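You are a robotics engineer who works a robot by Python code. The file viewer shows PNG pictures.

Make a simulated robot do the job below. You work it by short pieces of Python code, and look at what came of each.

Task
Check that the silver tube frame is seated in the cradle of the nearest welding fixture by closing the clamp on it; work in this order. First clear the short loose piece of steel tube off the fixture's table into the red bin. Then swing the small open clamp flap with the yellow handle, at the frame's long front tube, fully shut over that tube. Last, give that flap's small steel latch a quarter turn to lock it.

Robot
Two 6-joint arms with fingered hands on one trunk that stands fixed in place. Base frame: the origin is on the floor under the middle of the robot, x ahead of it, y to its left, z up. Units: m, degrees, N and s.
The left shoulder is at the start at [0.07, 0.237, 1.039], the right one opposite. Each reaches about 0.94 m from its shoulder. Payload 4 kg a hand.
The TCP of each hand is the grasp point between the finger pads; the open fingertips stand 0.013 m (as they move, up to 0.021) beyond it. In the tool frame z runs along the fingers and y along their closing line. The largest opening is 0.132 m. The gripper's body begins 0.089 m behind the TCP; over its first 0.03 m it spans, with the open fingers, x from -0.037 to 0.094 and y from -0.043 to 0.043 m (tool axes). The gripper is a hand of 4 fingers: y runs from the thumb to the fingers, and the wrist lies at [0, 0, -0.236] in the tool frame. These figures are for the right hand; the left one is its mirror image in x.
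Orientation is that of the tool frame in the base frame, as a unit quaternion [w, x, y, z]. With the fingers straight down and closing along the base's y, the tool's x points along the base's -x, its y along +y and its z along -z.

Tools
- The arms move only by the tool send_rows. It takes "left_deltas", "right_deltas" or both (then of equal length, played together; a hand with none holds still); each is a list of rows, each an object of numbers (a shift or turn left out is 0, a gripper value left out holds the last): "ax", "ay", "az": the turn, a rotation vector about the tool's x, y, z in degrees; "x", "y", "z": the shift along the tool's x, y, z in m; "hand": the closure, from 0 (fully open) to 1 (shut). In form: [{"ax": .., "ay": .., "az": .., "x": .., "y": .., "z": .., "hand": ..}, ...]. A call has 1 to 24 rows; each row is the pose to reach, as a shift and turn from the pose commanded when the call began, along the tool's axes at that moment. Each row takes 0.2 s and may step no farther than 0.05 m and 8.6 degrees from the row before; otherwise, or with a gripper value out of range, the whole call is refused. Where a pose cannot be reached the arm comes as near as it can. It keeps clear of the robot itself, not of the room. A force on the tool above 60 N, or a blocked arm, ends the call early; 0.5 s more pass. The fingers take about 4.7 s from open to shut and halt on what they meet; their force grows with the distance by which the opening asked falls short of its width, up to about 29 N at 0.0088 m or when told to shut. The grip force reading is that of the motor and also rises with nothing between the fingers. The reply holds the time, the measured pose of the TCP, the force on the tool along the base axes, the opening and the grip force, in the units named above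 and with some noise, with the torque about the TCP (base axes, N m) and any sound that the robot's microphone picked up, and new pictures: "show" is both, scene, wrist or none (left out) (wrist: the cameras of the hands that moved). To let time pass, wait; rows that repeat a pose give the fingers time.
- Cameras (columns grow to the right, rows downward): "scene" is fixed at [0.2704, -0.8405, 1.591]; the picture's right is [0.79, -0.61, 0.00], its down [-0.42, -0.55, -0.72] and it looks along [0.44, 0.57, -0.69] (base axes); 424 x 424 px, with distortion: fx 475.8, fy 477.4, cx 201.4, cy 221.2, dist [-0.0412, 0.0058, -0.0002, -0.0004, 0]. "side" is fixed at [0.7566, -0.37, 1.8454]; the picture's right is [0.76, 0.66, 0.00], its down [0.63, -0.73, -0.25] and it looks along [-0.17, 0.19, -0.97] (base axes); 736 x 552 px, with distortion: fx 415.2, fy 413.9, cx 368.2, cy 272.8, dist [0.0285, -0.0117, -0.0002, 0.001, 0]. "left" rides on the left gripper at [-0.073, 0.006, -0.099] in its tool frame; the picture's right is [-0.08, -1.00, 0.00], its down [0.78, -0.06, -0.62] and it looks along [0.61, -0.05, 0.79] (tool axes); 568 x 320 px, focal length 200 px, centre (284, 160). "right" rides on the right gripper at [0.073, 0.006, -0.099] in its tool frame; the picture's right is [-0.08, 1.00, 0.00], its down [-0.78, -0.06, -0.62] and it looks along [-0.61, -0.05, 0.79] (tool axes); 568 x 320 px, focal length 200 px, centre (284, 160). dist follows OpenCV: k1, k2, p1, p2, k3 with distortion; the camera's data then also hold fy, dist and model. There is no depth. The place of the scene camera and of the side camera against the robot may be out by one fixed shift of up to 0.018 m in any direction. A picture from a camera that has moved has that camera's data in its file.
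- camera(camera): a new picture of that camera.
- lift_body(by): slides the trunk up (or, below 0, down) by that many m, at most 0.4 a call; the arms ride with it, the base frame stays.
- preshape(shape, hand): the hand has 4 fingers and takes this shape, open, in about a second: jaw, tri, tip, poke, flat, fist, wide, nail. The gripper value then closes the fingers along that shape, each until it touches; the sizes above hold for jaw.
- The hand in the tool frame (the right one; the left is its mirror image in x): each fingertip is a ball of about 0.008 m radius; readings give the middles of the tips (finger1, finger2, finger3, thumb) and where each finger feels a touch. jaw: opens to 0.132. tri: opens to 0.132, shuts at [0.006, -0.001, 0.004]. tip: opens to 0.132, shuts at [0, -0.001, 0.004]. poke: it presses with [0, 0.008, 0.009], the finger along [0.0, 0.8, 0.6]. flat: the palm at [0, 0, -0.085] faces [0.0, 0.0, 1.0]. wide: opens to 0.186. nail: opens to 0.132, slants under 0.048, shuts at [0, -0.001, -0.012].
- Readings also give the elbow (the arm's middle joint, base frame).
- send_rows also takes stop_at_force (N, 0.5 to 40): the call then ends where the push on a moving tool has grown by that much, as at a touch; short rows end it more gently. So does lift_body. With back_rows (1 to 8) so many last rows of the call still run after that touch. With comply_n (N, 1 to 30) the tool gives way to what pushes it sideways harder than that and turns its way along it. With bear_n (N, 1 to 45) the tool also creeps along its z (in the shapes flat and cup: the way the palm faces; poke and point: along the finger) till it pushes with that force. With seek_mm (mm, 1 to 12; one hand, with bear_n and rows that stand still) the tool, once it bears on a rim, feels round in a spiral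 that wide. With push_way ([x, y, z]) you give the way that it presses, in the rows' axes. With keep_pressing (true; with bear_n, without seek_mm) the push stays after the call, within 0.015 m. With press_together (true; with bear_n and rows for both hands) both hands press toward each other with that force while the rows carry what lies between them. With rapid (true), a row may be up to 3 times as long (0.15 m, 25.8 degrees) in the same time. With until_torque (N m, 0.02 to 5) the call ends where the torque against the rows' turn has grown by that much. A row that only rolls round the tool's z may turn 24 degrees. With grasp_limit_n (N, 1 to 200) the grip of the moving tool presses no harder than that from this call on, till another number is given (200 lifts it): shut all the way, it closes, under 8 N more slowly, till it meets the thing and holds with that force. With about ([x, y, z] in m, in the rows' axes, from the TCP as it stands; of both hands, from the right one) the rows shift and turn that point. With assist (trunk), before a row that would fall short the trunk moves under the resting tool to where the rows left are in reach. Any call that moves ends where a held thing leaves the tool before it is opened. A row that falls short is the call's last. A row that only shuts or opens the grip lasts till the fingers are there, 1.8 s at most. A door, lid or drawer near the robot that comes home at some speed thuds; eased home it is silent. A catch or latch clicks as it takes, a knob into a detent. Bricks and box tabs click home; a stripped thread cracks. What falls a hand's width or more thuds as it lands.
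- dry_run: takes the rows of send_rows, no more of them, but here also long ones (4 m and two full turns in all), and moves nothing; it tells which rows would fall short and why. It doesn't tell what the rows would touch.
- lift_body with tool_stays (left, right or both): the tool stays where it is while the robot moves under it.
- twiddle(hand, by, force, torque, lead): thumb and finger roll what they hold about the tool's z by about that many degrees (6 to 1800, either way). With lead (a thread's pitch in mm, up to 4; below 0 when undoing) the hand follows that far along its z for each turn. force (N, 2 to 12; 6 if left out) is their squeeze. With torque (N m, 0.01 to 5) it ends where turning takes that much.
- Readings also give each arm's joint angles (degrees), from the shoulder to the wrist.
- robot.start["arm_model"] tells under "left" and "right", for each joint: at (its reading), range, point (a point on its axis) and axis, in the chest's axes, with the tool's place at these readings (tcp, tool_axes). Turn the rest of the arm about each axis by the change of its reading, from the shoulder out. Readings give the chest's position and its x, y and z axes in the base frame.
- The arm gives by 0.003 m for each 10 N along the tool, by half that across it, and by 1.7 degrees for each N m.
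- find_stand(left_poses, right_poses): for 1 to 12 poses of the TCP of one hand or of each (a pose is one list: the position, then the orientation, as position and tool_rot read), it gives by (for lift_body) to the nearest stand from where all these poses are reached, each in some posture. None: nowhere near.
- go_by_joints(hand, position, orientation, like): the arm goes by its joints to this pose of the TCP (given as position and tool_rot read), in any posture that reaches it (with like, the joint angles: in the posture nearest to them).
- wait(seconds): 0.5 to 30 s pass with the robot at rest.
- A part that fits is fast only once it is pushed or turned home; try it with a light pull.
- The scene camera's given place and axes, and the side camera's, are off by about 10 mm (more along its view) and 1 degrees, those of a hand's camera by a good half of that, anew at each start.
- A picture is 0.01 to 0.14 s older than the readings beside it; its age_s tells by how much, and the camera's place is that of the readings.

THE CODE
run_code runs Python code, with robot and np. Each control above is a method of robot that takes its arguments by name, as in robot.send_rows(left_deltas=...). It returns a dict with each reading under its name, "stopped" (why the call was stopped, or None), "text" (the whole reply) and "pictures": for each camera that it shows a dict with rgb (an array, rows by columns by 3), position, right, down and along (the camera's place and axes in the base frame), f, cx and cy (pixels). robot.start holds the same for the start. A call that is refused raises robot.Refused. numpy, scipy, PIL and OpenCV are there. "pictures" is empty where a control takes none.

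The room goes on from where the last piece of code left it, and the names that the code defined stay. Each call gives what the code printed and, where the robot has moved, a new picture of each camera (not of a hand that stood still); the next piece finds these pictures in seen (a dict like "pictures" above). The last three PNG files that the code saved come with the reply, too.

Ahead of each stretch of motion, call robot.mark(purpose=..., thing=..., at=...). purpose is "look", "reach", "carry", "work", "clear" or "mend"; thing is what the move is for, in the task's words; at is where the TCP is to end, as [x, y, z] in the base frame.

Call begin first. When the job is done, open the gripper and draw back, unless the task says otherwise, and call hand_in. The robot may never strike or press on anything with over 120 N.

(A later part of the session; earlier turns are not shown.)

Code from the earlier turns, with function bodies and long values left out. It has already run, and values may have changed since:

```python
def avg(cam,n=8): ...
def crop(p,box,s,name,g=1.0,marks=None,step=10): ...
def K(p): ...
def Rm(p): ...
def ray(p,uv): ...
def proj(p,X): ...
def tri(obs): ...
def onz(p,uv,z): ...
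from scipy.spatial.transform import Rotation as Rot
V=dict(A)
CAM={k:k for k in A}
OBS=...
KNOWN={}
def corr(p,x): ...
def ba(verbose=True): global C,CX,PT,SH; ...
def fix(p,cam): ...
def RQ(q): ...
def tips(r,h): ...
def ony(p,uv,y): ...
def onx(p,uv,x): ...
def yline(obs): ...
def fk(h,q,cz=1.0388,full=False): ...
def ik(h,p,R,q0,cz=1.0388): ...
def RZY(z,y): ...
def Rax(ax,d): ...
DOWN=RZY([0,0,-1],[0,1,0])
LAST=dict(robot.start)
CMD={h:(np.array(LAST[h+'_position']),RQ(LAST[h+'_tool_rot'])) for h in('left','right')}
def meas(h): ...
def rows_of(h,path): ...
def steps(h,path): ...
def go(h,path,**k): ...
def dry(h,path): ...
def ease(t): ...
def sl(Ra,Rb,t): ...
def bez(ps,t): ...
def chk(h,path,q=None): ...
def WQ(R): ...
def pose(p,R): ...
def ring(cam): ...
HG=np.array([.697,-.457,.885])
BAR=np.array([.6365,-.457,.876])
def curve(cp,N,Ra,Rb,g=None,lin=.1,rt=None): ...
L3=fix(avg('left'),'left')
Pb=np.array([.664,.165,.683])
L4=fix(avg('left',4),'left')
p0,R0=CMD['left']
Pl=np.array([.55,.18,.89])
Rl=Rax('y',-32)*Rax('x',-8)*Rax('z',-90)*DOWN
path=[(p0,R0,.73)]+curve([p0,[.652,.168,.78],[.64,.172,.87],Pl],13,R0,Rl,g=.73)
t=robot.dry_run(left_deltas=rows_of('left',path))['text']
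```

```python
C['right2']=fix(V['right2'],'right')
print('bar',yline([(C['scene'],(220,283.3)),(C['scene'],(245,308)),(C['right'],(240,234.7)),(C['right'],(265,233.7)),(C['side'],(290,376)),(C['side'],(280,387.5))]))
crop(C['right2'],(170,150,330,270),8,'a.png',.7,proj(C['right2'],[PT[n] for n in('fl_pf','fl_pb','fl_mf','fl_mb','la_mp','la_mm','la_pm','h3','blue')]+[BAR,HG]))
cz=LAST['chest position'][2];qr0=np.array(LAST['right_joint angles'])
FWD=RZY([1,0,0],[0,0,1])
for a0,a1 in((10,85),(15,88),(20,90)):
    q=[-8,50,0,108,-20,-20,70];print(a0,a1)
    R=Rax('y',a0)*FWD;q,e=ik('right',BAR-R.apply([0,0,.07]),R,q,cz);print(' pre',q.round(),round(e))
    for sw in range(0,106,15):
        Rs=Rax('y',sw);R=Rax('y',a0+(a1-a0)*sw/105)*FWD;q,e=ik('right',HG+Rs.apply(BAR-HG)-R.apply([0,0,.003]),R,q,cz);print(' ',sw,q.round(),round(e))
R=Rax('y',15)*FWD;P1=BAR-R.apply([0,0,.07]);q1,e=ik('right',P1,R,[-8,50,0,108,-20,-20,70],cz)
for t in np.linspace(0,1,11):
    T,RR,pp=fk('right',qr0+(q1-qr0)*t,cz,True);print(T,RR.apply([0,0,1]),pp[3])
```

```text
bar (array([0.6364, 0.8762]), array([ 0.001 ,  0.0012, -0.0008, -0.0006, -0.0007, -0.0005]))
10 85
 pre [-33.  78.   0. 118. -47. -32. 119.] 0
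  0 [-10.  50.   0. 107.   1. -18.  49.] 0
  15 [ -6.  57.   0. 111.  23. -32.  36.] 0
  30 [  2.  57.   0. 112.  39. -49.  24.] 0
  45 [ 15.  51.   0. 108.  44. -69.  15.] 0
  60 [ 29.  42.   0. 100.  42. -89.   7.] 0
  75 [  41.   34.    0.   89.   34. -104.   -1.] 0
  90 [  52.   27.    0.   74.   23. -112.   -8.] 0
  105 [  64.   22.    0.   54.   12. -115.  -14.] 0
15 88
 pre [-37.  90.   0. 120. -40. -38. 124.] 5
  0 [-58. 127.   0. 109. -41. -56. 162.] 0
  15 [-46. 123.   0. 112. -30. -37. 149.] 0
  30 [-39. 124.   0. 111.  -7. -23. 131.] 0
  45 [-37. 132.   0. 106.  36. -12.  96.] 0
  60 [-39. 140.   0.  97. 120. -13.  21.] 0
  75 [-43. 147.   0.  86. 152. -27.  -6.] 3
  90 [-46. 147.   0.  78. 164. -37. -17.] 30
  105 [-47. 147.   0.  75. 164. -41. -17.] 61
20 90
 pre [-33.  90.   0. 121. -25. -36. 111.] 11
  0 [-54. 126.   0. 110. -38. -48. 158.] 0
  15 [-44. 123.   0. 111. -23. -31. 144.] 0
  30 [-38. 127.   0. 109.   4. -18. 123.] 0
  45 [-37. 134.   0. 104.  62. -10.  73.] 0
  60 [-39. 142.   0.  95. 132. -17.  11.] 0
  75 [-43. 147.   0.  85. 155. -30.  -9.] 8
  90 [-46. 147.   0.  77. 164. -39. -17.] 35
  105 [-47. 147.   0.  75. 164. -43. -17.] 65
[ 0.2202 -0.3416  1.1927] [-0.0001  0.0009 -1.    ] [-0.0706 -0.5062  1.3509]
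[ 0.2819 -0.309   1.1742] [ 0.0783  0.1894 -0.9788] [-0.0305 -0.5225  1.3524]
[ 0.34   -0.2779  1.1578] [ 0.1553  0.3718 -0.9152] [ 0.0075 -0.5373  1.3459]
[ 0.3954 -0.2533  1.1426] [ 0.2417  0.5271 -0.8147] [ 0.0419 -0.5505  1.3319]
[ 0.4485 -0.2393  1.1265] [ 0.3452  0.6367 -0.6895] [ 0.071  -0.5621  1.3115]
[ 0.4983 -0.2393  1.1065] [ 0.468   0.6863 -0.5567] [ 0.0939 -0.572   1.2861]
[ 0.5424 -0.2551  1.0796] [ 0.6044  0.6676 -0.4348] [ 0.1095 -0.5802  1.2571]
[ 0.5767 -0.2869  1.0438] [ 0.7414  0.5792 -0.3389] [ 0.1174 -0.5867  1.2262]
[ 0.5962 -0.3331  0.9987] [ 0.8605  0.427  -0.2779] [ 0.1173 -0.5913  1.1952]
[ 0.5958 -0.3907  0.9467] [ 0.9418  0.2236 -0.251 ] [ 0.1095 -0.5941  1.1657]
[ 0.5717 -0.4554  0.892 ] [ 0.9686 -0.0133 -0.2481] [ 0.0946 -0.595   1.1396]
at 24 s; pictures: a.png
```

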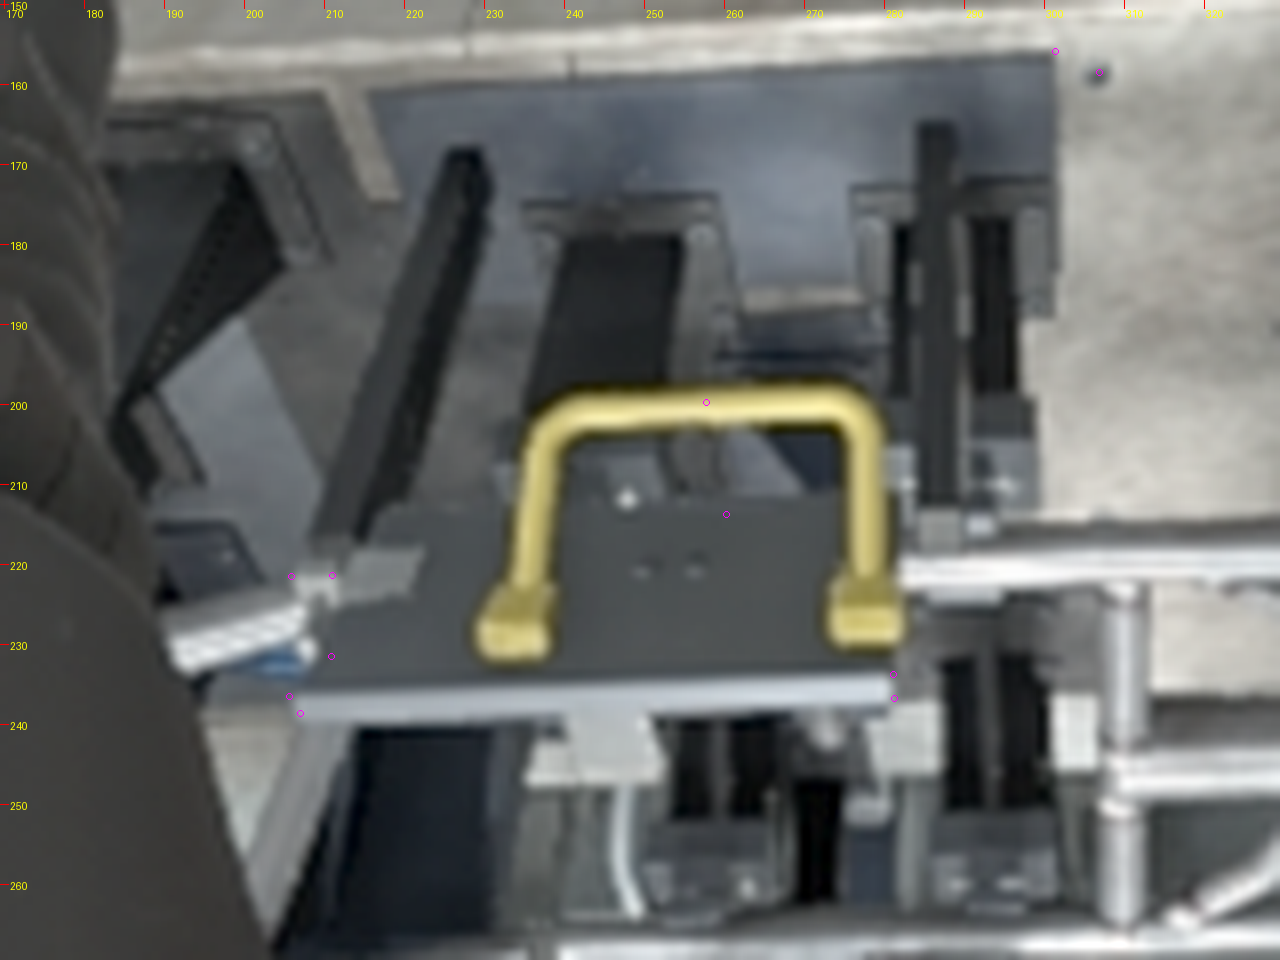

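```python
for a0,P1 in((8,[.59,-.457,.882]),(5,[.57,-.44,.88]),(8,[.55,-.42,.89]),(15,[.55,-.41,.88])):
    R=Rax('y',a0)*FWD;q1,e=ik('right',np.array(P1),R,[-14,50,0,110,-20,-20,75],cz);print(a0,q1.round(),e)
    for t in np.linspace(0,1,11):
        T,RR,pp=fk('right',qr0+(q1-qr0)*t,cz,True);print('  ',T,RR.apply([0,0,1]),pp[3],T+RR.apply([0,.08,.01]),T+RR.apply([0,-.08,.01]))
```

```text
8 [-22.  62.   0. 114. -37. -21.  96.] 4.662155297741846e-13
   [ 0.2202 -0.3416  1.1927] [-0.0001  0.0009 -1.    ] [-0.0706 -0.5062  1.3509] [ 0.2202 -0.2616  1.1828] [ 0.2201 -0.4216  1.1827]
   [ 0.2799 -0.3078  1.179 ] [ 0.0792  0.2228 -0.9716] [-0.027  -0.5328  1.3383] [ 0.2731 -0.2278  1.1864] [ 0.2882 -0.3833  1.152 ]
   [ 0.3355 -0.2744  1.1703] [ 0.1478  0.4415 -0.885 ] [ 0.0132 -0.555   1.316 ] [ 0.3242 -0.1985  1.195 ] [ 0.3497 -0.3415  1.1279]
   [ 0.3889 -0.2478  1.1654] [ 0.2214  0.6286 -0.7455] [ 0.0476 -0.5725  1.2852] [ 0.3757 -0.1793  1.2059] [ 0.4064 -0.3037  1.1101]
   [ 0.4415 -0.2334  1.1608] [ 0.314   0.7593 -0.57  ] [ 0.0747 -0.5852  1.2472] [ 0.429  -0.1746  1.2146] [ 0.4603 -0.2769  1.0956]
   [ 0.4934 -0.2347  1.151 ] [ 0.433   0.8156 -0.3838] [ 0.0928 -0.5927  1.2041] [ 0.4836 -0.187   1.2153] [ 0.5119 -0.2661  1.0791]
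   [ 0.5422 -0.2535  1.1304] [ 0.5755  0.7886 -0.2165] [ 0.101 -0.595  1.158] [ 0.5365 -0.2171  1.2021] [ 0.5593 -0.2743  1.0544]
   [ 0.5831 -0.2891  1.0941] [ 0.7278  0.6791 -0.0957] [ 0.099  -0.592   1.1111] [ 0.5828 -0.2633  1.1705] [ 0.5979 -0.3013  1.0158]
   [ 0.6095 -0.3383  1.0395] [ 0.8664  0.4976 -0.0408] [ 0.0868 -0.5839  1.066 ] [ 0.6154 -0.3221  1.1182] [ 0.6208 -0.3445  0.9599]
   [ 0.614  -0.3963  0.9673] [ 0.963   0.2631 -0.0582] [ 0.0651 -0.5706  1.0248] [ 0.6271 -0.3887  1.0465] [ 0.6201 -0.3987  0.8869]
   [ 0.59  -0.457  0.882] [ 0.9903  0.     -0.1392] [ 0.035  -0.5525  0.9897] [ 0.611  -0.457   0.9598] [ 0.5888 -0.457   0.8014]
5 [-26.  60.   0. 116. -50. -24. 106.] 3.3914086982818884e-13
   [ 0.2202 -0.3416  1.1927] [-0.0001  0.0009 -1.    ] [-0.0706 -0.5062  1.3509] [ 0.2202 -0.2616  1.1828] [ 0.2201 -0.4216  1.1827]
   [ 0.2831 -0.3106  1.1755] [ 0.0864  0.207  -0.9745] [-0.0253 -0.5333  1.3383] [ 0.2776 -0.2304  1.1818] [ 0.2903 -0.3866  1.1497]
   [ 0.3411 -0.2788  1.1619] [ 0.162   0.4141 -0.8957] [ 0.0161 -0.5558  1.3153] [ 0.332  -0.202   1.1846] [ 0.3533 -0.3473  1.1213]
   [ 0.3954 -0.2522  1.1513] [ 0.2403  0.595  -0.767 ] [ 0.0512 -0.5735  1.2832] [ 0.3852 -0.182   1.1896] [ 0.4105 -0.3106  1.0978]
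   [ 0.4474 -0.2362  1.1411] [ 0.3342  0.7251 -0.6021] [ 0.0781 -0.586   1.2436] [ 0.4381 -0.1751  1.1929] [ 0.4633 -0.2828  1.0772]
   [ 0.4966 -0.2347  1.1269] [ 0.4509  0.7859 -0.4232] [ 0.095  -0.5932  1.1988] [ 0.4902 -0.1845  1.1897] [ 0.5121 -0.2692  1.0557]
   [ 0.5412 -0.2496  1.1041] [ 0.5883  0.7667 -0.2568] [ 0.1012 -0.5949  1.1512] [ 0.5388 -0.211   1.1748] [ 0.5555 -0.2729  1.0282]
   [ 0.5769 -0.2809  1.0685] [ 0.7344  0.6665 -0.128 ] [ 0.0961 -0.5911  1.1034] [ 0.5791 -0.2537  1.1444] [ 0.5894 -0.2948  0.9901]
   [ 0.5978 -0.3261  1.0181] [ 0.8681  0.4934 -0.0548] [ 0.0802 -0.582   1.0582] [ 0.6048 -0.3094  1.0967] [ 0.6082 -0.3329  0.9385]
   [ 0.5974 -0.381   0.9539] [ 0.9636  0.2637 -0.0436] [ 0.0544 -0.5675  1.0181] [ 0.6093 -0.3735  1.0333] [ 0.6048 -0.3833  0.8736]
   [ 0.57 -0.44  0.88] [ 0.9962 -0.     -0.0872] [ 0.0201 -0.548   0.9852] [ 0.5869 -0.44    0.9588] [ 0.573  -0.44    0.7994]
8 [-32.  69.   0. 123. -45. -33. 107.] 4.741464045919311e-13
   [ 0.2202 -0.3416  1.1927] [-0.0001  0.0009 -1.    ] [-0.0706 -0.5062  1.3509] [ 0.2202 -0.2616  1.1828] [ 0.2201 -0.4216  1.1827]
   [ 0.2812 -0.307   1.1717] [ 0.0766  0.2055 -0.9757] [-0.0261 -0.5302  1.343 ] [ 0.2761 -0.2268  1.1779] [ 0.288  -0.3831  1.1459]
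   [ 0.3365 -0.2714  1.1545] [ 0.1447  0.4107 -0.9002] [ 0.0147 -0.5507  1.325 ] [ 0.3283 -0.1945  1.1772] [ 0.3476 -0.3402  1.1138]
   [ 0.3877 -0.241   1.141 ] [ 0.2187  0.5905 -0.7768] [ 0.0496 -0.5675  1.2982] [ 0.379  -0.1706  1.1792] [ 0.4008 -0.2997  1.0872]
   [ 0.4364 -0.2211  1.1288] [ 0.3116  0.721  -0.619 ] [ 0.0766 -0.5804  1.264 ] [ 0.4295 -0.1598  1.1806] [ 0.4496 -0.2681  1.0646]
   [ 0.4827 -0.2159  1.114 ] [ 0.4302  0.7835 -0.4484] [ 0.0943 -0.5893  1.2247] [ 0.4793 -0.1653  1.1768] [ 0.4948 -0.2508  1.0424]
   [ 0.5248 -0.2277  1.0922] [ 0.5719  0.767  -0.2909] [ 0.1016 -0.5941  1.1824] [ 0.526  -0.1888  1.1628] [ 0.535  -0.2512  1.0157]
   [ 0.5586 -0.2568  1.0593] [ 0.723   0.6694 -0.1706] [ 0.0983 -0.5947  1.1397] [ 0.565  -0.2294  1.1348] [ 0.5668 -0.2708  0.9803]
   [ 0.5783 -0.3014  1.0134] [ 0.8611  0.4976 -0.1044] [ 0.0844 -0.5911  1.0991] [ 0.5897 -0.2846  1.0914] [ 0.5841 -0.3081  0.9333]
   [ 0.5774 -0.3576  0.9555] [ 0.9588  0.2671 -0.097 ] [ 0.0608 -0.5834  1.0631] [ 0.5936 -0.3501  1.0341] [ 0.5802 -0.3597  0.875 ]
   [ 0.55 -0.42  0.89] [ 0.9903  0.     -0.1392] [ 0.0288 -0.5716  1.0337] [ 0.571  -0.42    0.9678] [ 0.5488 -0.42    0.8094]
15 [-30.  70.   0. 126. -26. -33.  92.] 4.107193897242526e-13
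   [ 0.2202 -0.3416  1.1927] [-0.0001  0.0009 -1.    ] [-0.0706 -0.5062  1.3509] [ 0.2202 -0.2616  1.1828] [ 0.2201 -0.4216  1.1827]
   [ 0.276  -0.3004  1.1725] [ 0.0599  0.2288 -0.9716] [-0.027  -0.5298  1.3431] [ 0.2685 -0.2206  1.1805] [ 0.2848 -0.3757  1.145 ]
   [ 0.3261 -0.2592  1.1585] [ 0.1116  0.4532 -0.8844] [ 0.013  -0.55    1.3257] [ 0.3139 -0.1838  1.1843] [ 0.3405 -0.3256  1.115 ]
   [ 0.3734 -0.2248  1.1501] [ 0.174   0.645  -0.7441] [ 0.0475 -0.5667  1.2997] [ 0.3599 -0.1573  1.192 ] [ 0.3904 -0.2794  1.0933]
   [ 0.4204 -0.2029  1.1436] [ 0.2635  0.7787 -0.5693] [ 0.0746 -0.5797  1.2666] [ 0.4084 -0.1455  1.199 ] [ 0.4376 -0.2447  1.0768]
   [ 0.4677 -0.1976  1.1335] [ 0.3877  0.836  -0.3883] [ 0.0928 -0.5887  1.2283] [ 0.4596 -0.1515  1.1991] [ 0.4835 -0.2271  1.0602]
   [ 0.513  -0.2111  1.1138] [ 0.5416  0.8077 -0.233 ] [ 0.1012 -0.5938  1.187 ] [ 0.5105 -0.1761  1.1863] [ 0.5264 -0.2299  1.0365]
   [ 0.5514 -0.2428  1.0791] [ 0.707   0.6948 -0.1323] [ 0.0993 -0.5949  1.145 ] [ 0.5556 -0.2181  1.1557] [ 0.5613 -0.2535  0.9998]
   [ 0.5755 -0.2899  1.027 ] [ 0.8548  0.5084 -0.1043] [ 0.0874 -0.5919  1.1046] [ 0.5876 -0.2744  1.1052] [ 0.5806 -0.2952  0.9467]
   [ 0.5774 -0.3477  0.9589] [ 0.9514  0.2682 -0.1514] [ 0.066  -0.5848  1.0682] [ 0.5981 -0.3404  1.0364] [ 0.5756 -0.3498  0.8783]
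   [ 0.55 -0.41  0.88] [ 0.9659 -0.     -0.2588] [ 0.0362 -0.5739  1.0378] [ 0.5804 -0.41    0.9547] [ 0.539  -0.41    0.8001]
at 24 s; pictures: none, as the robot has not moved
```

```python
BAR=np.array([.6364,-.448,.8762])
R1=Rax('y',6)*FWD;P1=np.array([.562,-.432,.884]);q1,e=ik('right',P1,R1,[-14,50,0,110,-20,-20,75],cz);print(q1,e)
robot.mark(purpose='reach',thing='yellow handle of the clamp flap',at=[float(v) for v in BAR])
r=robot.go_by_joints(hand='right',position=[float(v) for v in P1],orientation=WQ(R1),like=[float(v) for v in q1]);LAST.update(r);print(r['text'])
CMD['right']=(P1,R1)
```

```text
[-28.1858  63.1899   0.     119.2366 -47.9323 -26.9752 106.036 ] 1.5240229031104618e-11
time_s: 28.5
left_position: [0.5487, 0.1795, 0.8898]
left_tool_rot: [0.243, 0.692, 0.664, 0.145]
left_contact_force: [-0.2, 0.6, 1.0]
left_torque: [-0.01, -0.01, -0.04]
left_grip_width: 0.0343
left_grip_force: 0.0
left_shape: tip
left_fingertips: [[-0.0233, 0.1013, -0.0108], [-0.0004, 0.0259, 0.0055], [0.0232, 0.1015, -0.012], [0.0, -0.0281, 0.0039]]
left_joint angles: [16.9, -7.5, 0.0, 128.1, 1.2, -113.1, -1.5]
left_elbow: [0.2038, 0.1893, 0.8302]
right_position: [0.5619, -0.4324, 0.8829]
right_tool_rot: [0.471, 0.527, 0.526, 0.473]
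right_contact_force: [0.0, 0.0, -0.1]
right_torque: [0.01, -0.01, -0.02]
right_grip_width: 0.1318
right_grip_force: 0.0
right_shape: jaw
right_fingertips: [[0.0233, 0.0744, 0.0054], [-0.0003, 0.0738, 0.0048], [-0.0226, 0.0739, 0.0052], [0.0008, -0.0746, 0.0043]]
right_joint angles: [-28.2, 63.3, 0.0, 119.2, -47.9, -26.8, 106.1]
right_elbow: [0.0192, -0.5583, 1.003]
trunk travel left (down, up): [-0.642, 0.298]
chest position: [0.0008, 0.0007, 1.1581]
chest axes: [[1.0, 0.0002, -0.0002], [-0.0002, 1.0, 0.0001], [0.0002, -0.0001, 1.0]]
at 28 s; pictures: scene, right, side
```

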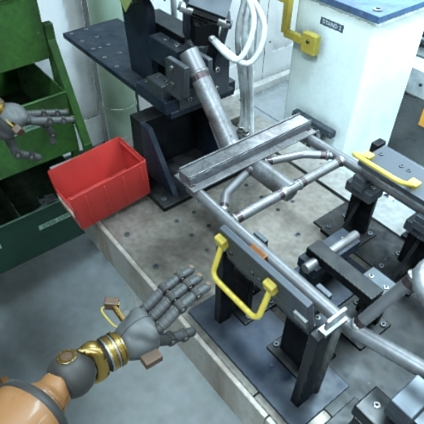

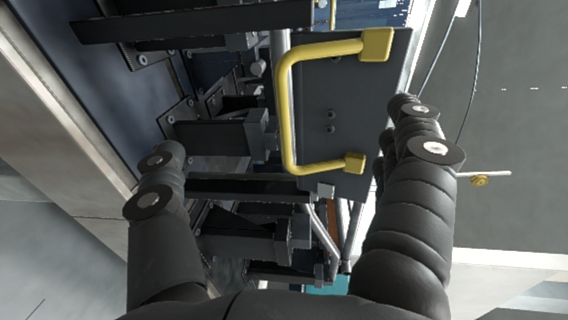

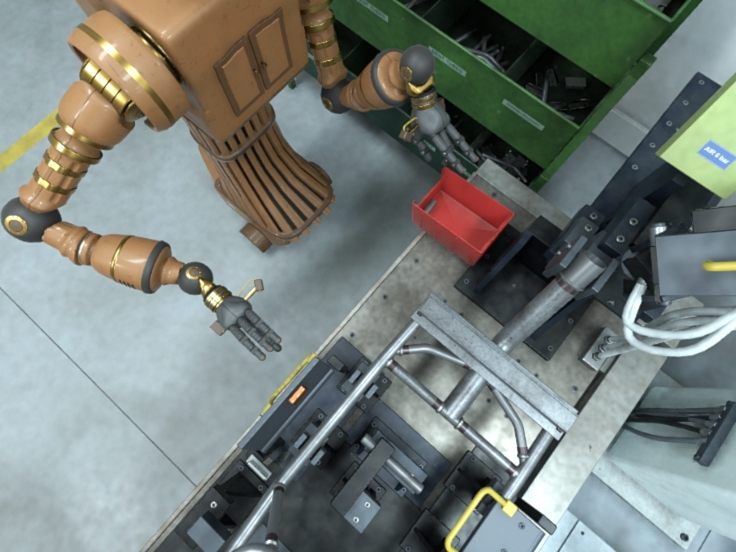

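```python
V['right3']=avg('right');CAM['right3']='right'
V['scene3']=avg('scene');CAM['scene3']='scene'
V['side3']=avg('side');CAM['side3']='side'
p=fix(V['right3'],'right');tr=tips(LAST,'right')
crop(p,(240,0,430,230),6,'a.png',.7,proj(p,[PT[n] for n in('fl_pf','fl_pb','fl_mf','fl_mb','la_mp','la_mm','la_pm')]+[BAR,[.697,-.383,.885],[.697,-.6,.885]]))
p=fix(V['scene3'],'scene');crop(p,(140,250,230,360),9,'b.png',.8,proj(p,tr))
p=fix(V['side3'],'side');crop(p,(230,310,350,410),9,'c.png',.8,proj(p,tr))
```

```text
at 28 s; pictures: a.png, b.png, c.png
```

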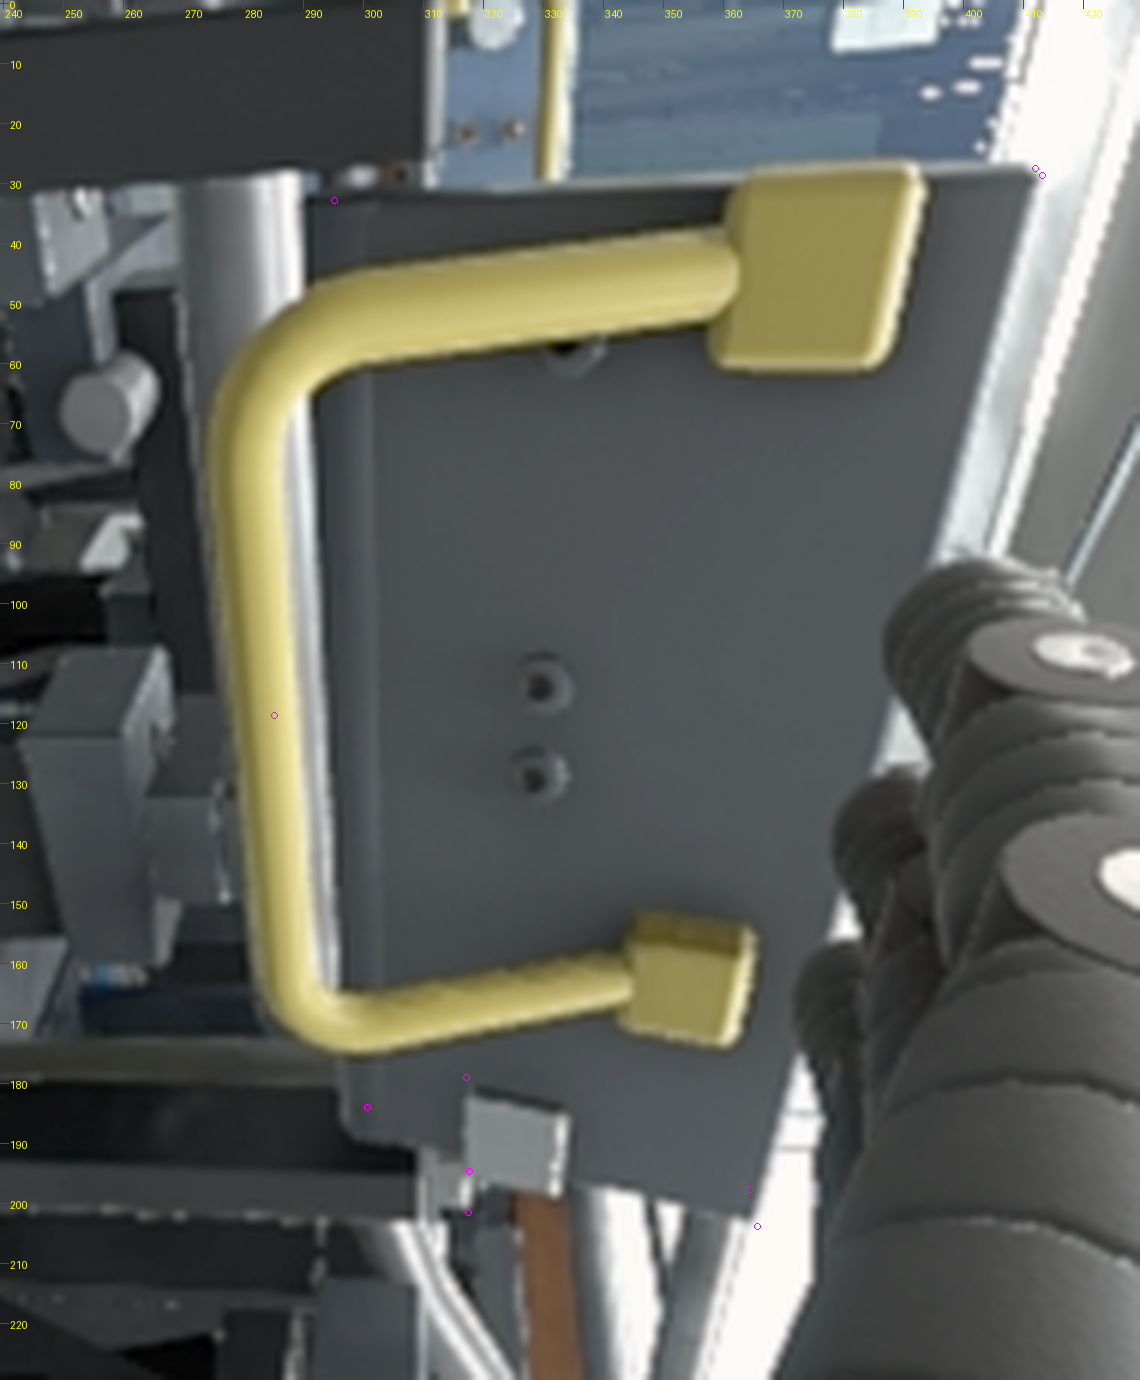

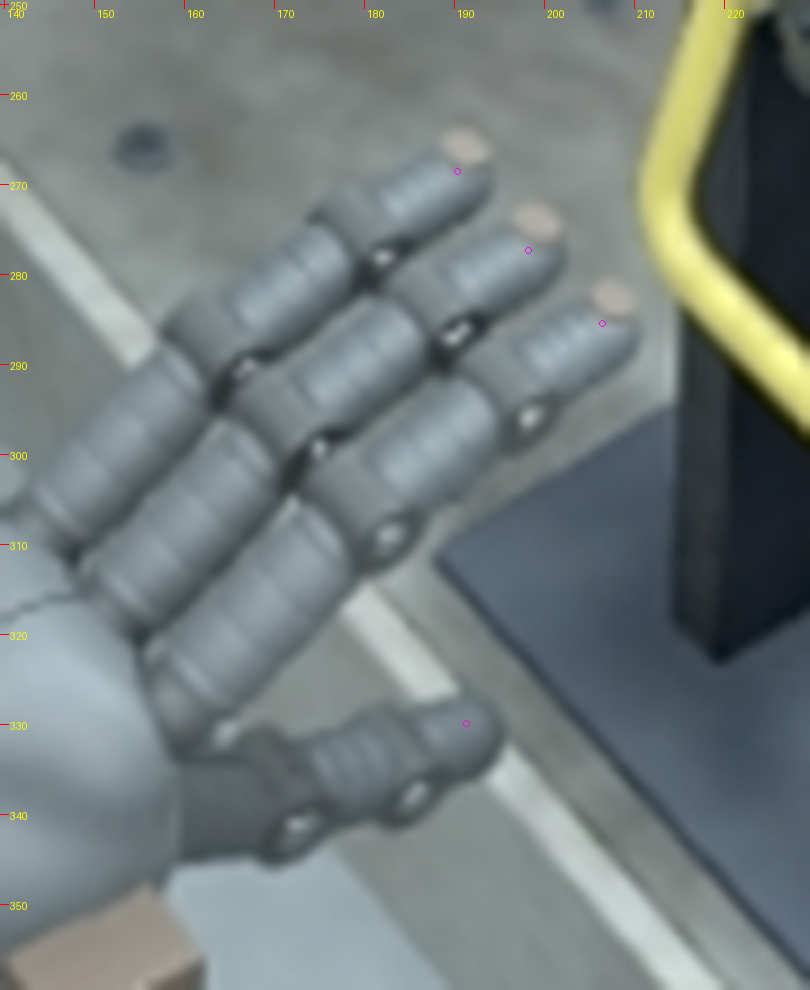

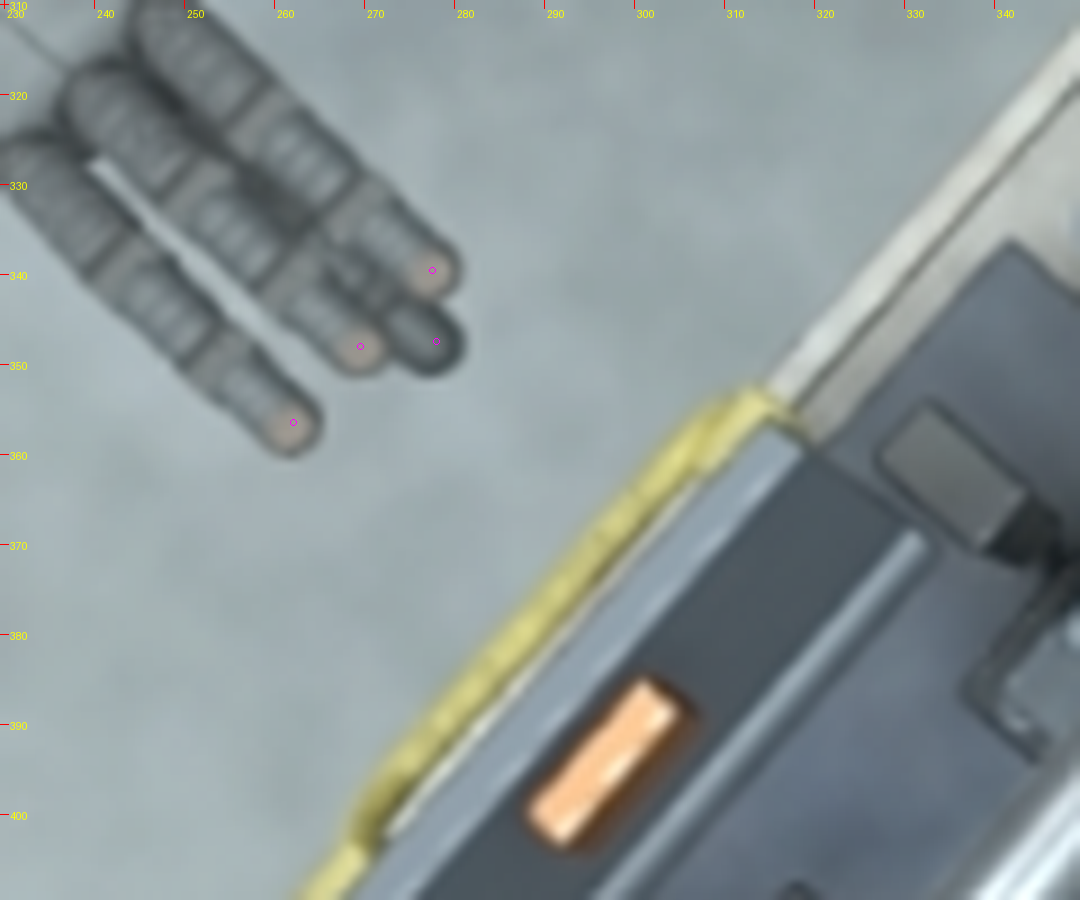

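```python
OBS['fl_pf']['right3']=(412.8,28);OBS['fl_mf']['right3']=(364.3,202.8);OBS['la_mm']['right3']=(317,201)
OBS['fl_pf']['right2']=(280.6,234);OBS['fl_mf']['right2']=(206.2,236.6);OBS['h3']['right2']=(306.7,158.7)
for n,i,a,b in(('r3a',0,(189.7,268.6),(277,339.5)),('r3b',1,(197.8,277),(269.3,347.8)),('r3c',2,(206.2,285.6),(261.5,356.6)),('r3t',3,(190.8,331.2),(277.3,347.6))):
    OBS[n]=dict(scene3=a,side3=b);KNOWN[n]=(tr[i],.0012)
for n in('h1','h2','h3'): KNOWN[n]=(np.r_[PT[n][:2],.650],np.array([1,1,.001]))
ba(False)
for n in('fl_pf','fl_pb','fl_mf','fl_mb','la_mp','la_mm','la_pm','cu1','cu2'):print(n,PT[n])
print('bar',yline([(C['scene'],(220,283.3)),(C['scene'],(245,308)),(C['right3'],(281,85)),(C['right3'],(283.5,118.5)),(C['right3'],(286.8,155)),(C['side'],(290,376)),(C['side'],(280,387.5))]))
print('hinge bottom',onx(C['right3'],(289.8,38),.695),onx(C['right3'],(295.3,160),.695),'post top',onx(C['right3'],(310,15),.679))
print('hinge +x edge',onz(C['side'],(333.6,371.6),.888),onz(C['side'],(263.8,452.8),.888))
print('post',[onz(C['side'],uv,.901) for uv in[(332.7,354),(326.8,361),(338.5,370.5),(344,364)]])
print('frame tube',yline([(C['side'],(340,412)),(C['side'],(300,458.5)),(C['scene'],(280,265)),(C['scene'],(320,300)),(C['right3'],(279.2,35))]))
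```

```text
scene [ 0.002   0.0065 -0.0113] [0.305  0.333  0.1423]
side [ 0.0108 -0.0036  0.0045] [ 0.2205 -0.9198 -0.0986]
left [0.0003 0.0011 0.0022] [ 0.4625 -0.0296 -0.2019]
right [ 0.0017  0.0027 -0.0043] [0.4354 0.0196 0.0351]
shift [ 0.0021  0.0032 -0.0043]
fl_pf [ 0.6623 -0.3825  0.9835]
fl_pb [ 0.6729 -0.3826  0.986 ]
fl_mf [ 0.6617 -0.6004  0.9818]
fl_mb [ 0.6726 -0.6     0.9829]
la_mp [ 0.6877 -0.6134  0.9134]
la_mm [ 0.6874 -0.6303  0.9134]
la_pm [ 0.7435 -0.6305  0.9142]
cu1 [ 0.6881 -0.4421  0.9758]
cu2 [ 0.6887 -0.4794  0.9772]
bar (array([0.6373, 0.8758]), array([ 0.001 ,  0.0013, -0.0003, -0.0006, -0.0005, -0.0011, -0.0008]))
hinge bottom [ 0.695  -0.3871  0.8802] [ 0.695  -0.5465  0.879 ] post top [ 0.679  -0.3687  0.9007]
hinge +x edge [ 0.7045 -0.3832  0.888 ] [ 0.704  -0.6026  0.888 ]
post [array([ 0.6785, -0.3559,  0.901 ]), array([ 0.6788, -0.3757,  0.901 ]), array([ 0.7119, -0.3741,  0.901 ]), array([ 0.7118, -0.3559,  0.901 ])]
frame tube (array([0.7713, 0.8596]), array([ 0.0008, -0.0016,  0.0008,  0.0002, -0.0006]))
at 28 s; pictures: none, as the robot has not moved
```

```python
BAR=np.array([.637,-.448,.8755]);HG=np.array([.6952,-.448,.8885]);GP=np.array([0,-.001,.0035])
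def swing(sw,a0,a1,pw=1.):
    R=Rax('y',a0+(a1-a0)*(sw/106)**pw)*FWD;return HG+Rax('y',sw).apply(BAR-HG)-R.apply(GP),R
for a0,a1 in((6,84),(6,88),(6,92),(3,90)):
    q=LAST['right_joint angles'];print(a0,a1)
    for sw in(0,6,12,24,40,60,75,85,95,106,109):
        q,e=ik('right',*swing(sw,a0,a1),q,cz);print('  ',sw,q.round(1),round(e,1))
```

```text
6 84
   0 [ -9.7  46.9   0.  106.8 -10.7 -14.5  57.2] 0.0
   6 [ -9.4  50.3   0.  109.3   2.4 -20.   48.1] 0.0
   12 [ -8.4  53.3   0.  111.3  12.1 -25.7  42.3] 0.0
   24 [ -3.8  56.9   0.  113.2  27.8 -37.8  32.7] 0.0
   40 [  7.8  54.1   0.  111.7  40.8 -58.2  20.7] 0.0
   60 [ 25.9  43.1   0.  103.4  41.7 -86.    9.2] 0.0
   75 [  38.5   34.7    0.    93.    35.  -102.2    1.7] 0.0
   85 [  46.2   29.8    0.    84.    28.7 -109.6   -3.1] 0.0
   95 [  53.7   25.8    0.    73.2   21.6 -114.2   -7.9] 0.0
   106 [  62.5   22.1    0.    57.7   13.6 -115.   -12.7] 4.8
   109 [  65.5   21.1    0.    52.3   11.1 -115.   -14. ] 3.8
6 88
   0 [ -9.7  46.9   0.  106.8 -10.7 -14.5  57.2] 0.0
   6 [ -9.3  50.4   0.  109.4   2.9 -20.3  47.7] 0.0
   12 [ -8.2  53.5   0.  111.4  13.  -26.2  41.6] 0.0
   24 [ -3.2  56.9   0.  113.2  29.1 -39.   31.7] 0.0
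   40 [  9.2  53.4   0.  111.3  41.6 -60.7  19.5] 0.0
   60 [ 27.9  41.7   0.  102.   41.  -89.4   8. ] 0.0
   75 [  40.8   33.2    0.    90.5   33.3 -105.3    0.3] 0.0
   85 [  48.7   28.4    0.    80.7   26.3 -112.2   -4.7] 0.0
   95 [  55.9   24.8    0.    69.2   19.6 -115.    -9.4] 4.9
   106 [  67.5   20.7    0.    48.4    9.6 -115.   -14.9] 7.1
   109 [  70.2   19.8    0.    43.3    7.3 -115.   -15.7] 3.4
6 92
   0 [ -9.7  46.9   0.  106.8 -10.7 -14.5  57.2] 0.0
   6 [ -9.3  50.5   0.  109.5   3.5 -20.5  47.3] 0.0
   12 [ -8.1  53.7   0.  111.5  13.9 -26.7  41. ] 0.0
   24 [ -2.6  56.9   0.  113.2  30.3 -40.3  30.7] 0.0
   40 [ 10.6  52.6   0.  110.8  42.2 -63.3  18.4] 0.0
   60 [ 29.9  40.4   0.  100.5  40.2 -92.7   6.8] 0.0
   75 [  43.    31.8    0.    88.    31.4 -108.2   -1.1] 0.0
   85 [  51.1   27.1    0.    77.2   23.9 -114.6   -6.3] 0.0
   95 [  58.6   23.8    0.    64.    17.3 -115.   -11.1] 11.7
   106 [  72.1   19.5    0.    39.5    5.8 -115.   -16.4] 4.8
   109 [  74.3   18.8    0.    35.5    4.  -114.7  -16.8] 0.0
3 90
   0 [ -9.8  45.2   0.  105.4 -24.6 -11.7  69.2] 0.0
   6 [ -9.8  49.1   0.  108.5  -4.6 -17.3  53.5] 0.0
   12 [ -8.9  52.5   0.  110.8   7.9 -23.4  45.2] 0.0
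   24 [ -4.3  56.9   0.  113.2  26.4 -36.5  33.7] 0.0
   40 [  8.2  53.9   0.  111.6  41.1 -58.8  20.4] 0.0
   60 [ 27.8  41.8   0.  102.1  41.1 -89.2   8.1] 0.0
   75 [  41.2   32.9    0.    90.1   33.  -105.9    0.1] 0.0
   85 [  49.5   28.     0.    79.6   25.6 -113.    -5.2] 0.0
   95 [  56.9   24.4    0.    67.3   18.8 -115.   -10. ] 7.8
   106 [  70.    20.     0.    43.6    7.6 -115.   -15.7] 6.4
   109 [  72.3   19.3    0.    39.3    5.5 -115.   -16.3] 1.6
at 28 s; pictures: none, as the robot has not moved
```

```python
for a0,a1 in((6,76),):
    q=LAST['right_joint angles'];print(a0,a1)
    for sw in(0,6,12,24,40,60,75,85,95,106,109):
        q,e=ik('right',*swing(sw,a0,a1),q,cz);print('  ',sw,q.round(1),round(e,1))
PIV=np.array([.7345,-.6215,.927])
def latch(t,th,az,rad=.026):
    R0_=Rot.from_rotvec(np.radians(th)*np.array([-np.sin(np.radians(az)),np.cos(np.radians(az)),0]))*RZY([0,0,-1],[0,-1,0])
    R=Rax('z',-t)*R0_;return PIV+Rax('z',-t).apply([-rad,0,0])-R.apply([0,-.001,.0045]),R
for th in(22,26,30,34):
  for az in(190,200,210):
    q=[65,35,0,45,0,-90,60];out=[]
    for t in(0,30,60,90,95):
        q,e=ik('right',*latch(t,th,az),q,cz)
        if t in(0,30,95): out.append((q.round().astype(int).tolist(),round(e)))
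    print(th,az,out)
```

```text
6 76
   0 [ -9.7  46.9   0.  106.8 -10.7 -14.5  57.2] 0.0
   6 [ -9.5  50.1   0.  109.2   1.2 -19.5  49. ] 0.0
   12 [ -8.6  53.    0.  111.1  10.2 -24.6  43.6] 0.0
   24 [ -4.8  56.8   0.  113.2  25.1 -35.3  34.7] 0.0
   40 [  5.2  55.4   0.  112.4  38.9 -53.1  23.1] 0.0
   60 [ 21.8  45.9   0.  105.9  42.5 -78.9  11.6] 0.0
   75 [ 33.8  37.7   0.   97.3  37.9 -95.2   4.5] 0.0
   85 [  41.2   32.9    0.    90.    32.9 -103.3   -0. ] 0.0
   95 [  48.2   28.6    0.    81.2   26.9 -109.2   -4.4] 0.0
   106 [  55.7   24.7    0.    69.7   19.8 -112.9   -9. ] 0.0
   109 [  57.8   23.7    0.    66.1   17.8 -113.4  -10.2] 0.0
22 190 [([65, 39, 0, 39, 30, -91, 62], 0), ([58, 36, 0, 53, 21, -93, 98], 0), ([84, 22, 0, 10, -17, -83, 163], 5)]
22 200 [([71, 38, 0, 29, 29, -90, 58], 0), ([59, 37, 0, 51, 25, -93, 97], 0), ([77, 23, 0, 24, -12, -88, 162], 0)]
22 210 [([83, 38, 0, 10, 25, -85, 53], 3), ([89, 34, 0, 2, 14, -78, 84], 21), ([88, 24, 0, 2, -14, -77, 163], 9)]
26 190 [([60, 41, 0, 45, 36, -90, 64], 0), ([54, 37, 0, 60, 24, -91, 100], 0), ([83, 21, 0, 10, -21, -82, 165], 1)]
26 200 [([66, 40, 0, 36, 36, -90, 60], 0), ([54, 39, 0, 57, 29, -90, 99], 0), ([71, 23, 0, 33, -14, -90, 162], 0)]
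26 210 [([78, 39, 0, 17, 32, -87, 53], 0), ([56, 39, 0, 54, 33, -90, 98], 0), ([66, 25, 0, 42, -8, -91, 162], 0)]
30 190 [([56, 43, 0, 50, 42, -87, 65], 0), ([49, 39, 0, 65, 26, -88, 102], 0), ([76, 20, 0, 23, -22, -87, 164], 0)]
30 200 [([61, 42, 0, 41, 43, -89, 61], 0), ([50, 40, 0, 62, 33, -87, 101], 0), ([67, 22, 0, 39, -16, -91, 163], 0)]
30 210 [([71, 41, 0, 25, 40, -88, 55], 0), ([52, 41, 0, 58, 38, -87, 100], 0), ([62, 24, 0, 48, -10, -91, 163], 0)]
34 190 [([52, 45, 0, 54, 48, -84, 67], 0), ([45, 40, 0, 69, 28, -85, 105], 0), ([72, 20, 0, 30, -25, -88, 165], 0)]
34 200 [([57, 44, 0, 45, 49, -86, 62], 0), ([46, 42, 0, 67, 36, -83, 104], 0), ([64, 21, 0, 44, -19, -90, 164], 0)]
34 210 [([67, 43, 0, 30, 47, -88, 56], 0), ([47, 43, 0, 63, 42, -83, 102], 0), ([59, 24, 0, 53, -12, -90, 164], 0)]
at 28 s; pictures: none, as the robot has not moved
```

```python
Ph,Rh=swing(0,6,76);p0,R0=CMD['right']
path=curve([p0,[.60,-.448,.88],Ph],18,R0,Rh,g=lambda i:.76*i/18)
t=robot.dry_run(right_deltas=rows_of('right',path[2::3]+[swing(s_,6,76)+(None,) for s_ in np.linspace(6,108,18)]))['text'];print(t)
if 'fall short' not in t:
    robot.mark(purpose='reach',thing='yellow handle of the clamp flap',at=[float(v) for v in Ph])
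    r=go('right',path)
    p=fix(avg('right',4),'right');tr=tips(LAST,'right');print(tr)
    crop(p,(180,40,420,260),5,'a.png',.7,proj(p,list(tr)+[BAR,BAR+[0,.023,0],BAR-[0,.023,0]]))
    p=fix(avg('scene',4),'scene');crop(p,(170,230,290,350),9,'b.png',.8,proj(p,tr))
```

```text
every row is in reach
right fingertips at the last pose, as now bent (base frame): [[0.774, -0.425, 0.963], [0.774, -0.448, 0.963], [0.774, -0.471, 0.963], [0.629, -0.448, 0.931]]
time_s: 33.0
left_position: [0.5487, 0.1796, 0.8897]
left_tool_rot: [0.243, 0.692, 0.664, 0.145]
left_contact_force: [0.8, 0.7, -0.2]
left_torque: [-0.02, 0.0, -0.01]
left_grip_width: 0.0343
left_grip_force: 0.1
left_shape: tip
left_fingertips: [[-0.0233, 0.1013, -0.0108], [-0.0004, 0.0259, 0.0055], [0.0232, 0.1015, -0.012], [0.0, -0.0281, 0.0039]]
left_joint angles: [16.9, -7.5, 0.0, 128.1, 1.2, -113.1, -1.5]
left_elbow: [0.2038, 0.1893, 0.8302]
right_position: [0.6355, -0.4475, 0.8758]
right_tool_rot: [0.471, 0.525, 0.527, 0.473]
right_contact_force: [-0.5, 0.5, 0.1]
right_torque: [-0.01, -0.03, -0.02]
right_grip_width: 0.033
right_grip_force: 0.2
right_shape: jaw
right_fingertips: [[0.023, 0.0241, 0.0047], [0.0002, 0.0235, 0.0046], [-0.0227, 0.0242, 0.0046], [0.0004, -0.0265, 0.0034]]
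right_joint angles: [-9.7, 46.8, 0.0, 106.6, -9.8, -14.4, 56.3]
right_elbow: [0.0606, -0.4946, 0.9125]
right joints allow a turn about the tool's z of: [110.0, -230.0]
trunk travel left (down, up): [-0.642, 0.298]
chest position: [0.0009, 0.0008, 1.1581]
chest axes: [[1.0, 0.0001, -0.0003], [-0.0001, 1.0, 0.0], [0.0003, 0.0, 1.0]]
stopped None err [ 0.0019  0.0005 -0.0011] [0.012  0.1943 0.229 ]
[[ 0.6427 -0.4245  0.8993]
 [ 0.6426 -0.4473  0.8987]
 [ 0.6428 -0.4702  0.8994]
 [ 0.636  -0.4471  0.8491]]
at 33 s; pictures: scene, right, side, a.png, b.png
```

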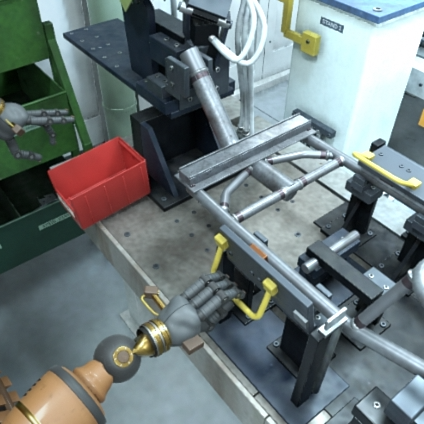

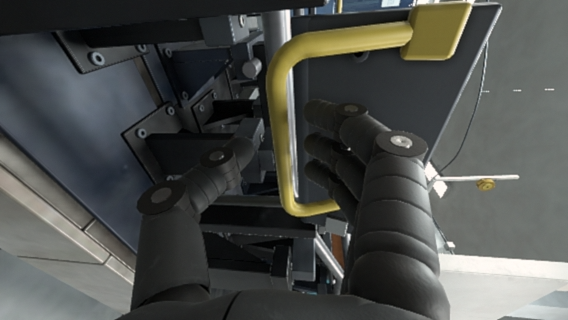

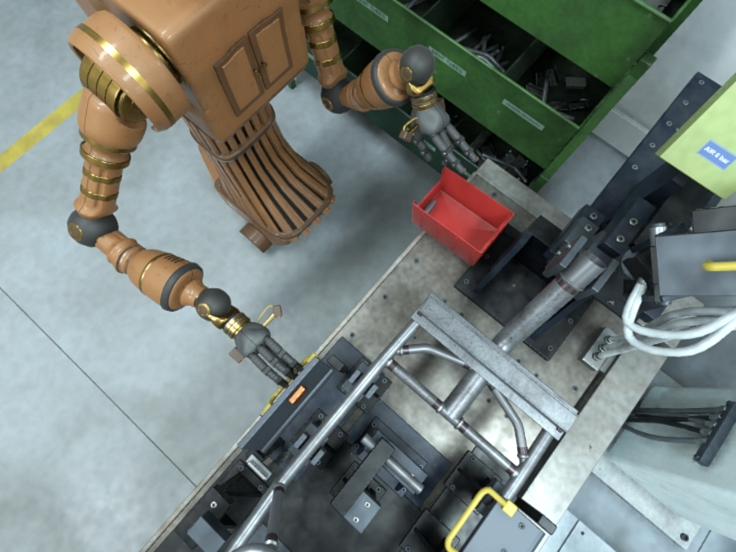

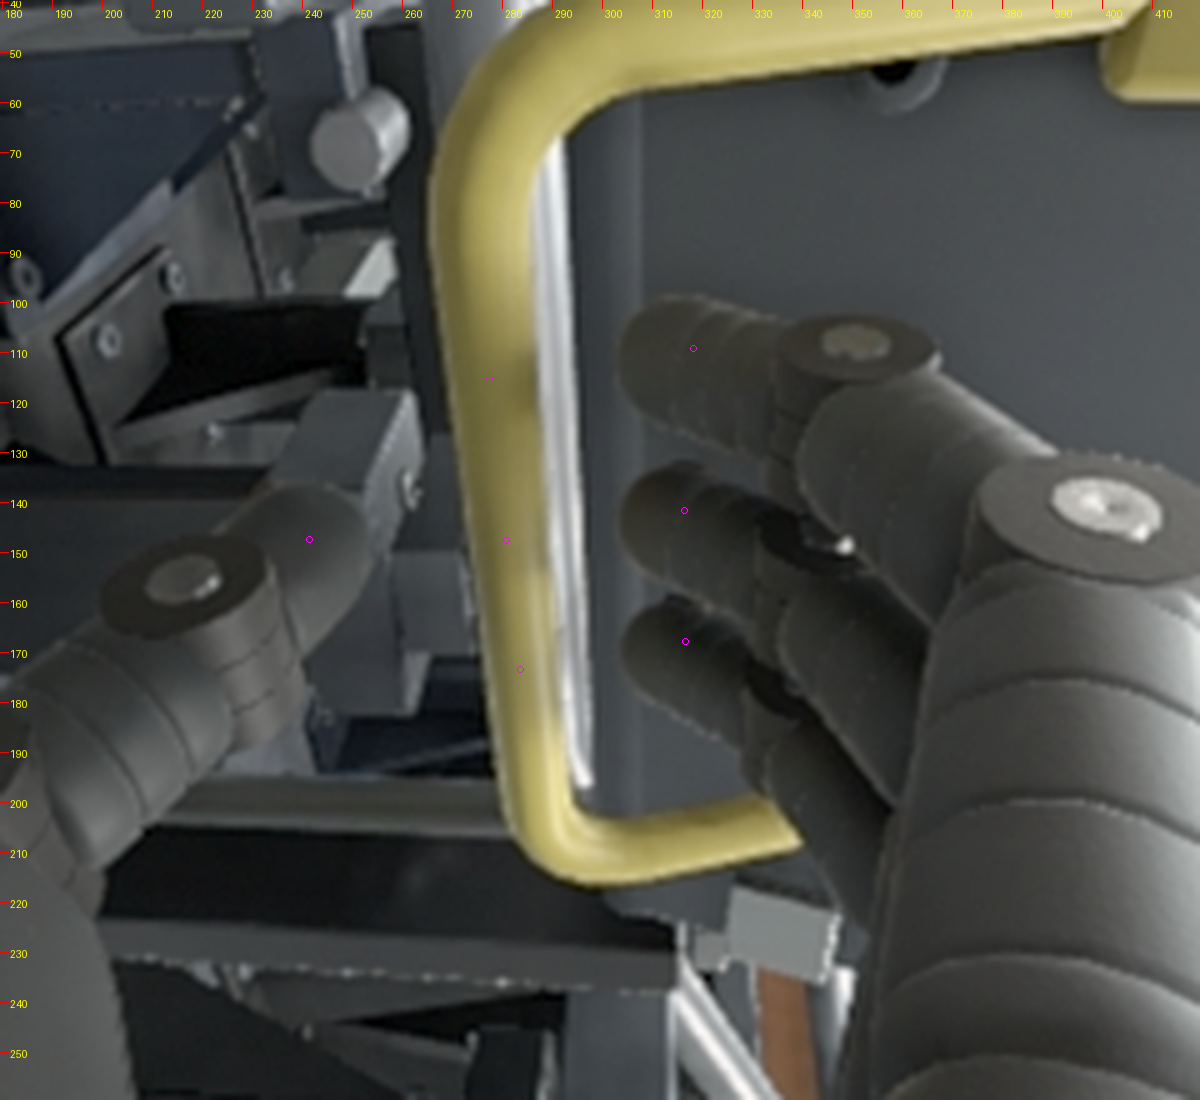

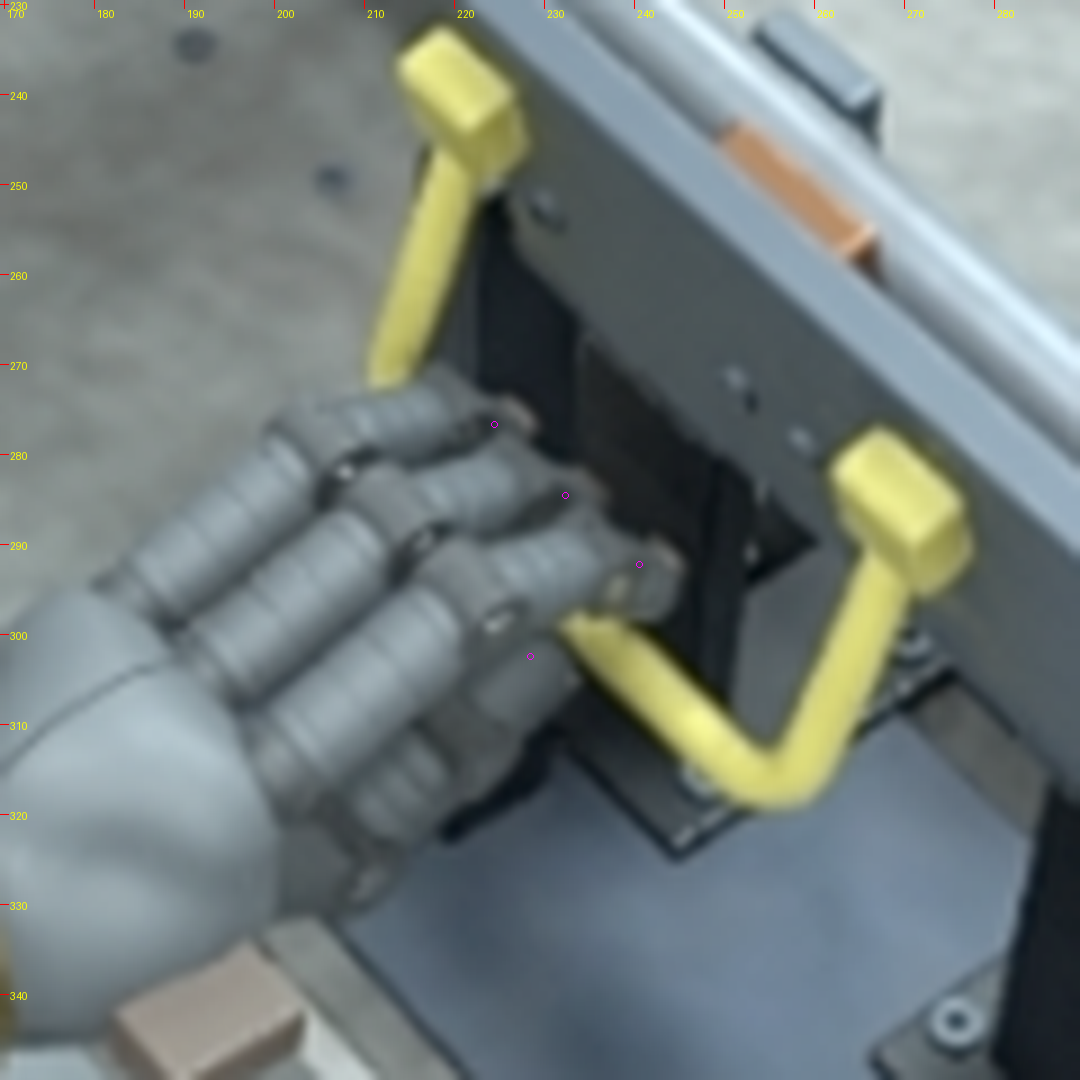

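```python
def go(h,path,**k):
    r=robot.send_rows(**{h+'_deltas':rows_of(h,path)},**k);LAST.update(r)
    if r['stopped'] or 'comply_n' in k or 'bear_n' in k: CMD[h]=meas(h)
    else: CMD[h]=(np.array(path[-1][0]),path[-1][1])
    o='left' if h=='right' else 'right'
    print('\n'.join(l for l in r['text'].split('\n') if not l.startswith((o,'chest','trunk'))));p,R=meas(h);print('err',p-path[-1][0],np.degrees((R*path[-1][1].inv()).as_rotvec()))
    return r
r=go('right',[(Ph,Rh,1.0)],grasp_limit_n=22)
```

```text
time_s: 34.8
right_position: [0.6349, -0.448, 0.878]
right_tool_rot: [0.471, 0.526, 0.527, 0.473]
right_contact_force: [2.3, 0.1, 2.5]
right_mean force: [0.3, -0.24, 0.78]
right_torque: [0.03, -0.01, 0.03]
right_grip_width: 0.0075
right_grip_force: 22.1
right_shape: jaw
right_fingertips: [[0.0231, 0.0115, 0.0049], [0.0001, 0.0123, 0.005], [-0.0229, 0.012, 0.0052], [-0.0004, -0.0113, 0.0034]]
right_touch: [[0.0237, 0.0062, 0.005], [-0.0008, 0.0063, 0.0045], [-0.0231, 0.0068, 0.0046], [0.0001, -0.0059, 0.0031]]
right_joint angles: [-9.6, 46.8, 0.0, 106.6, -9.8, -14.3, 56.3]
right_elbow: [0.0606, -0.4946, 0.9125]
right joints allow a turn about the tool's z of: [110.0, -230.0]
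err [0.0013 0.     0.0011] [0.0662 0.2484 0.1687]
at 35 s; pictures: scene, right, side
```

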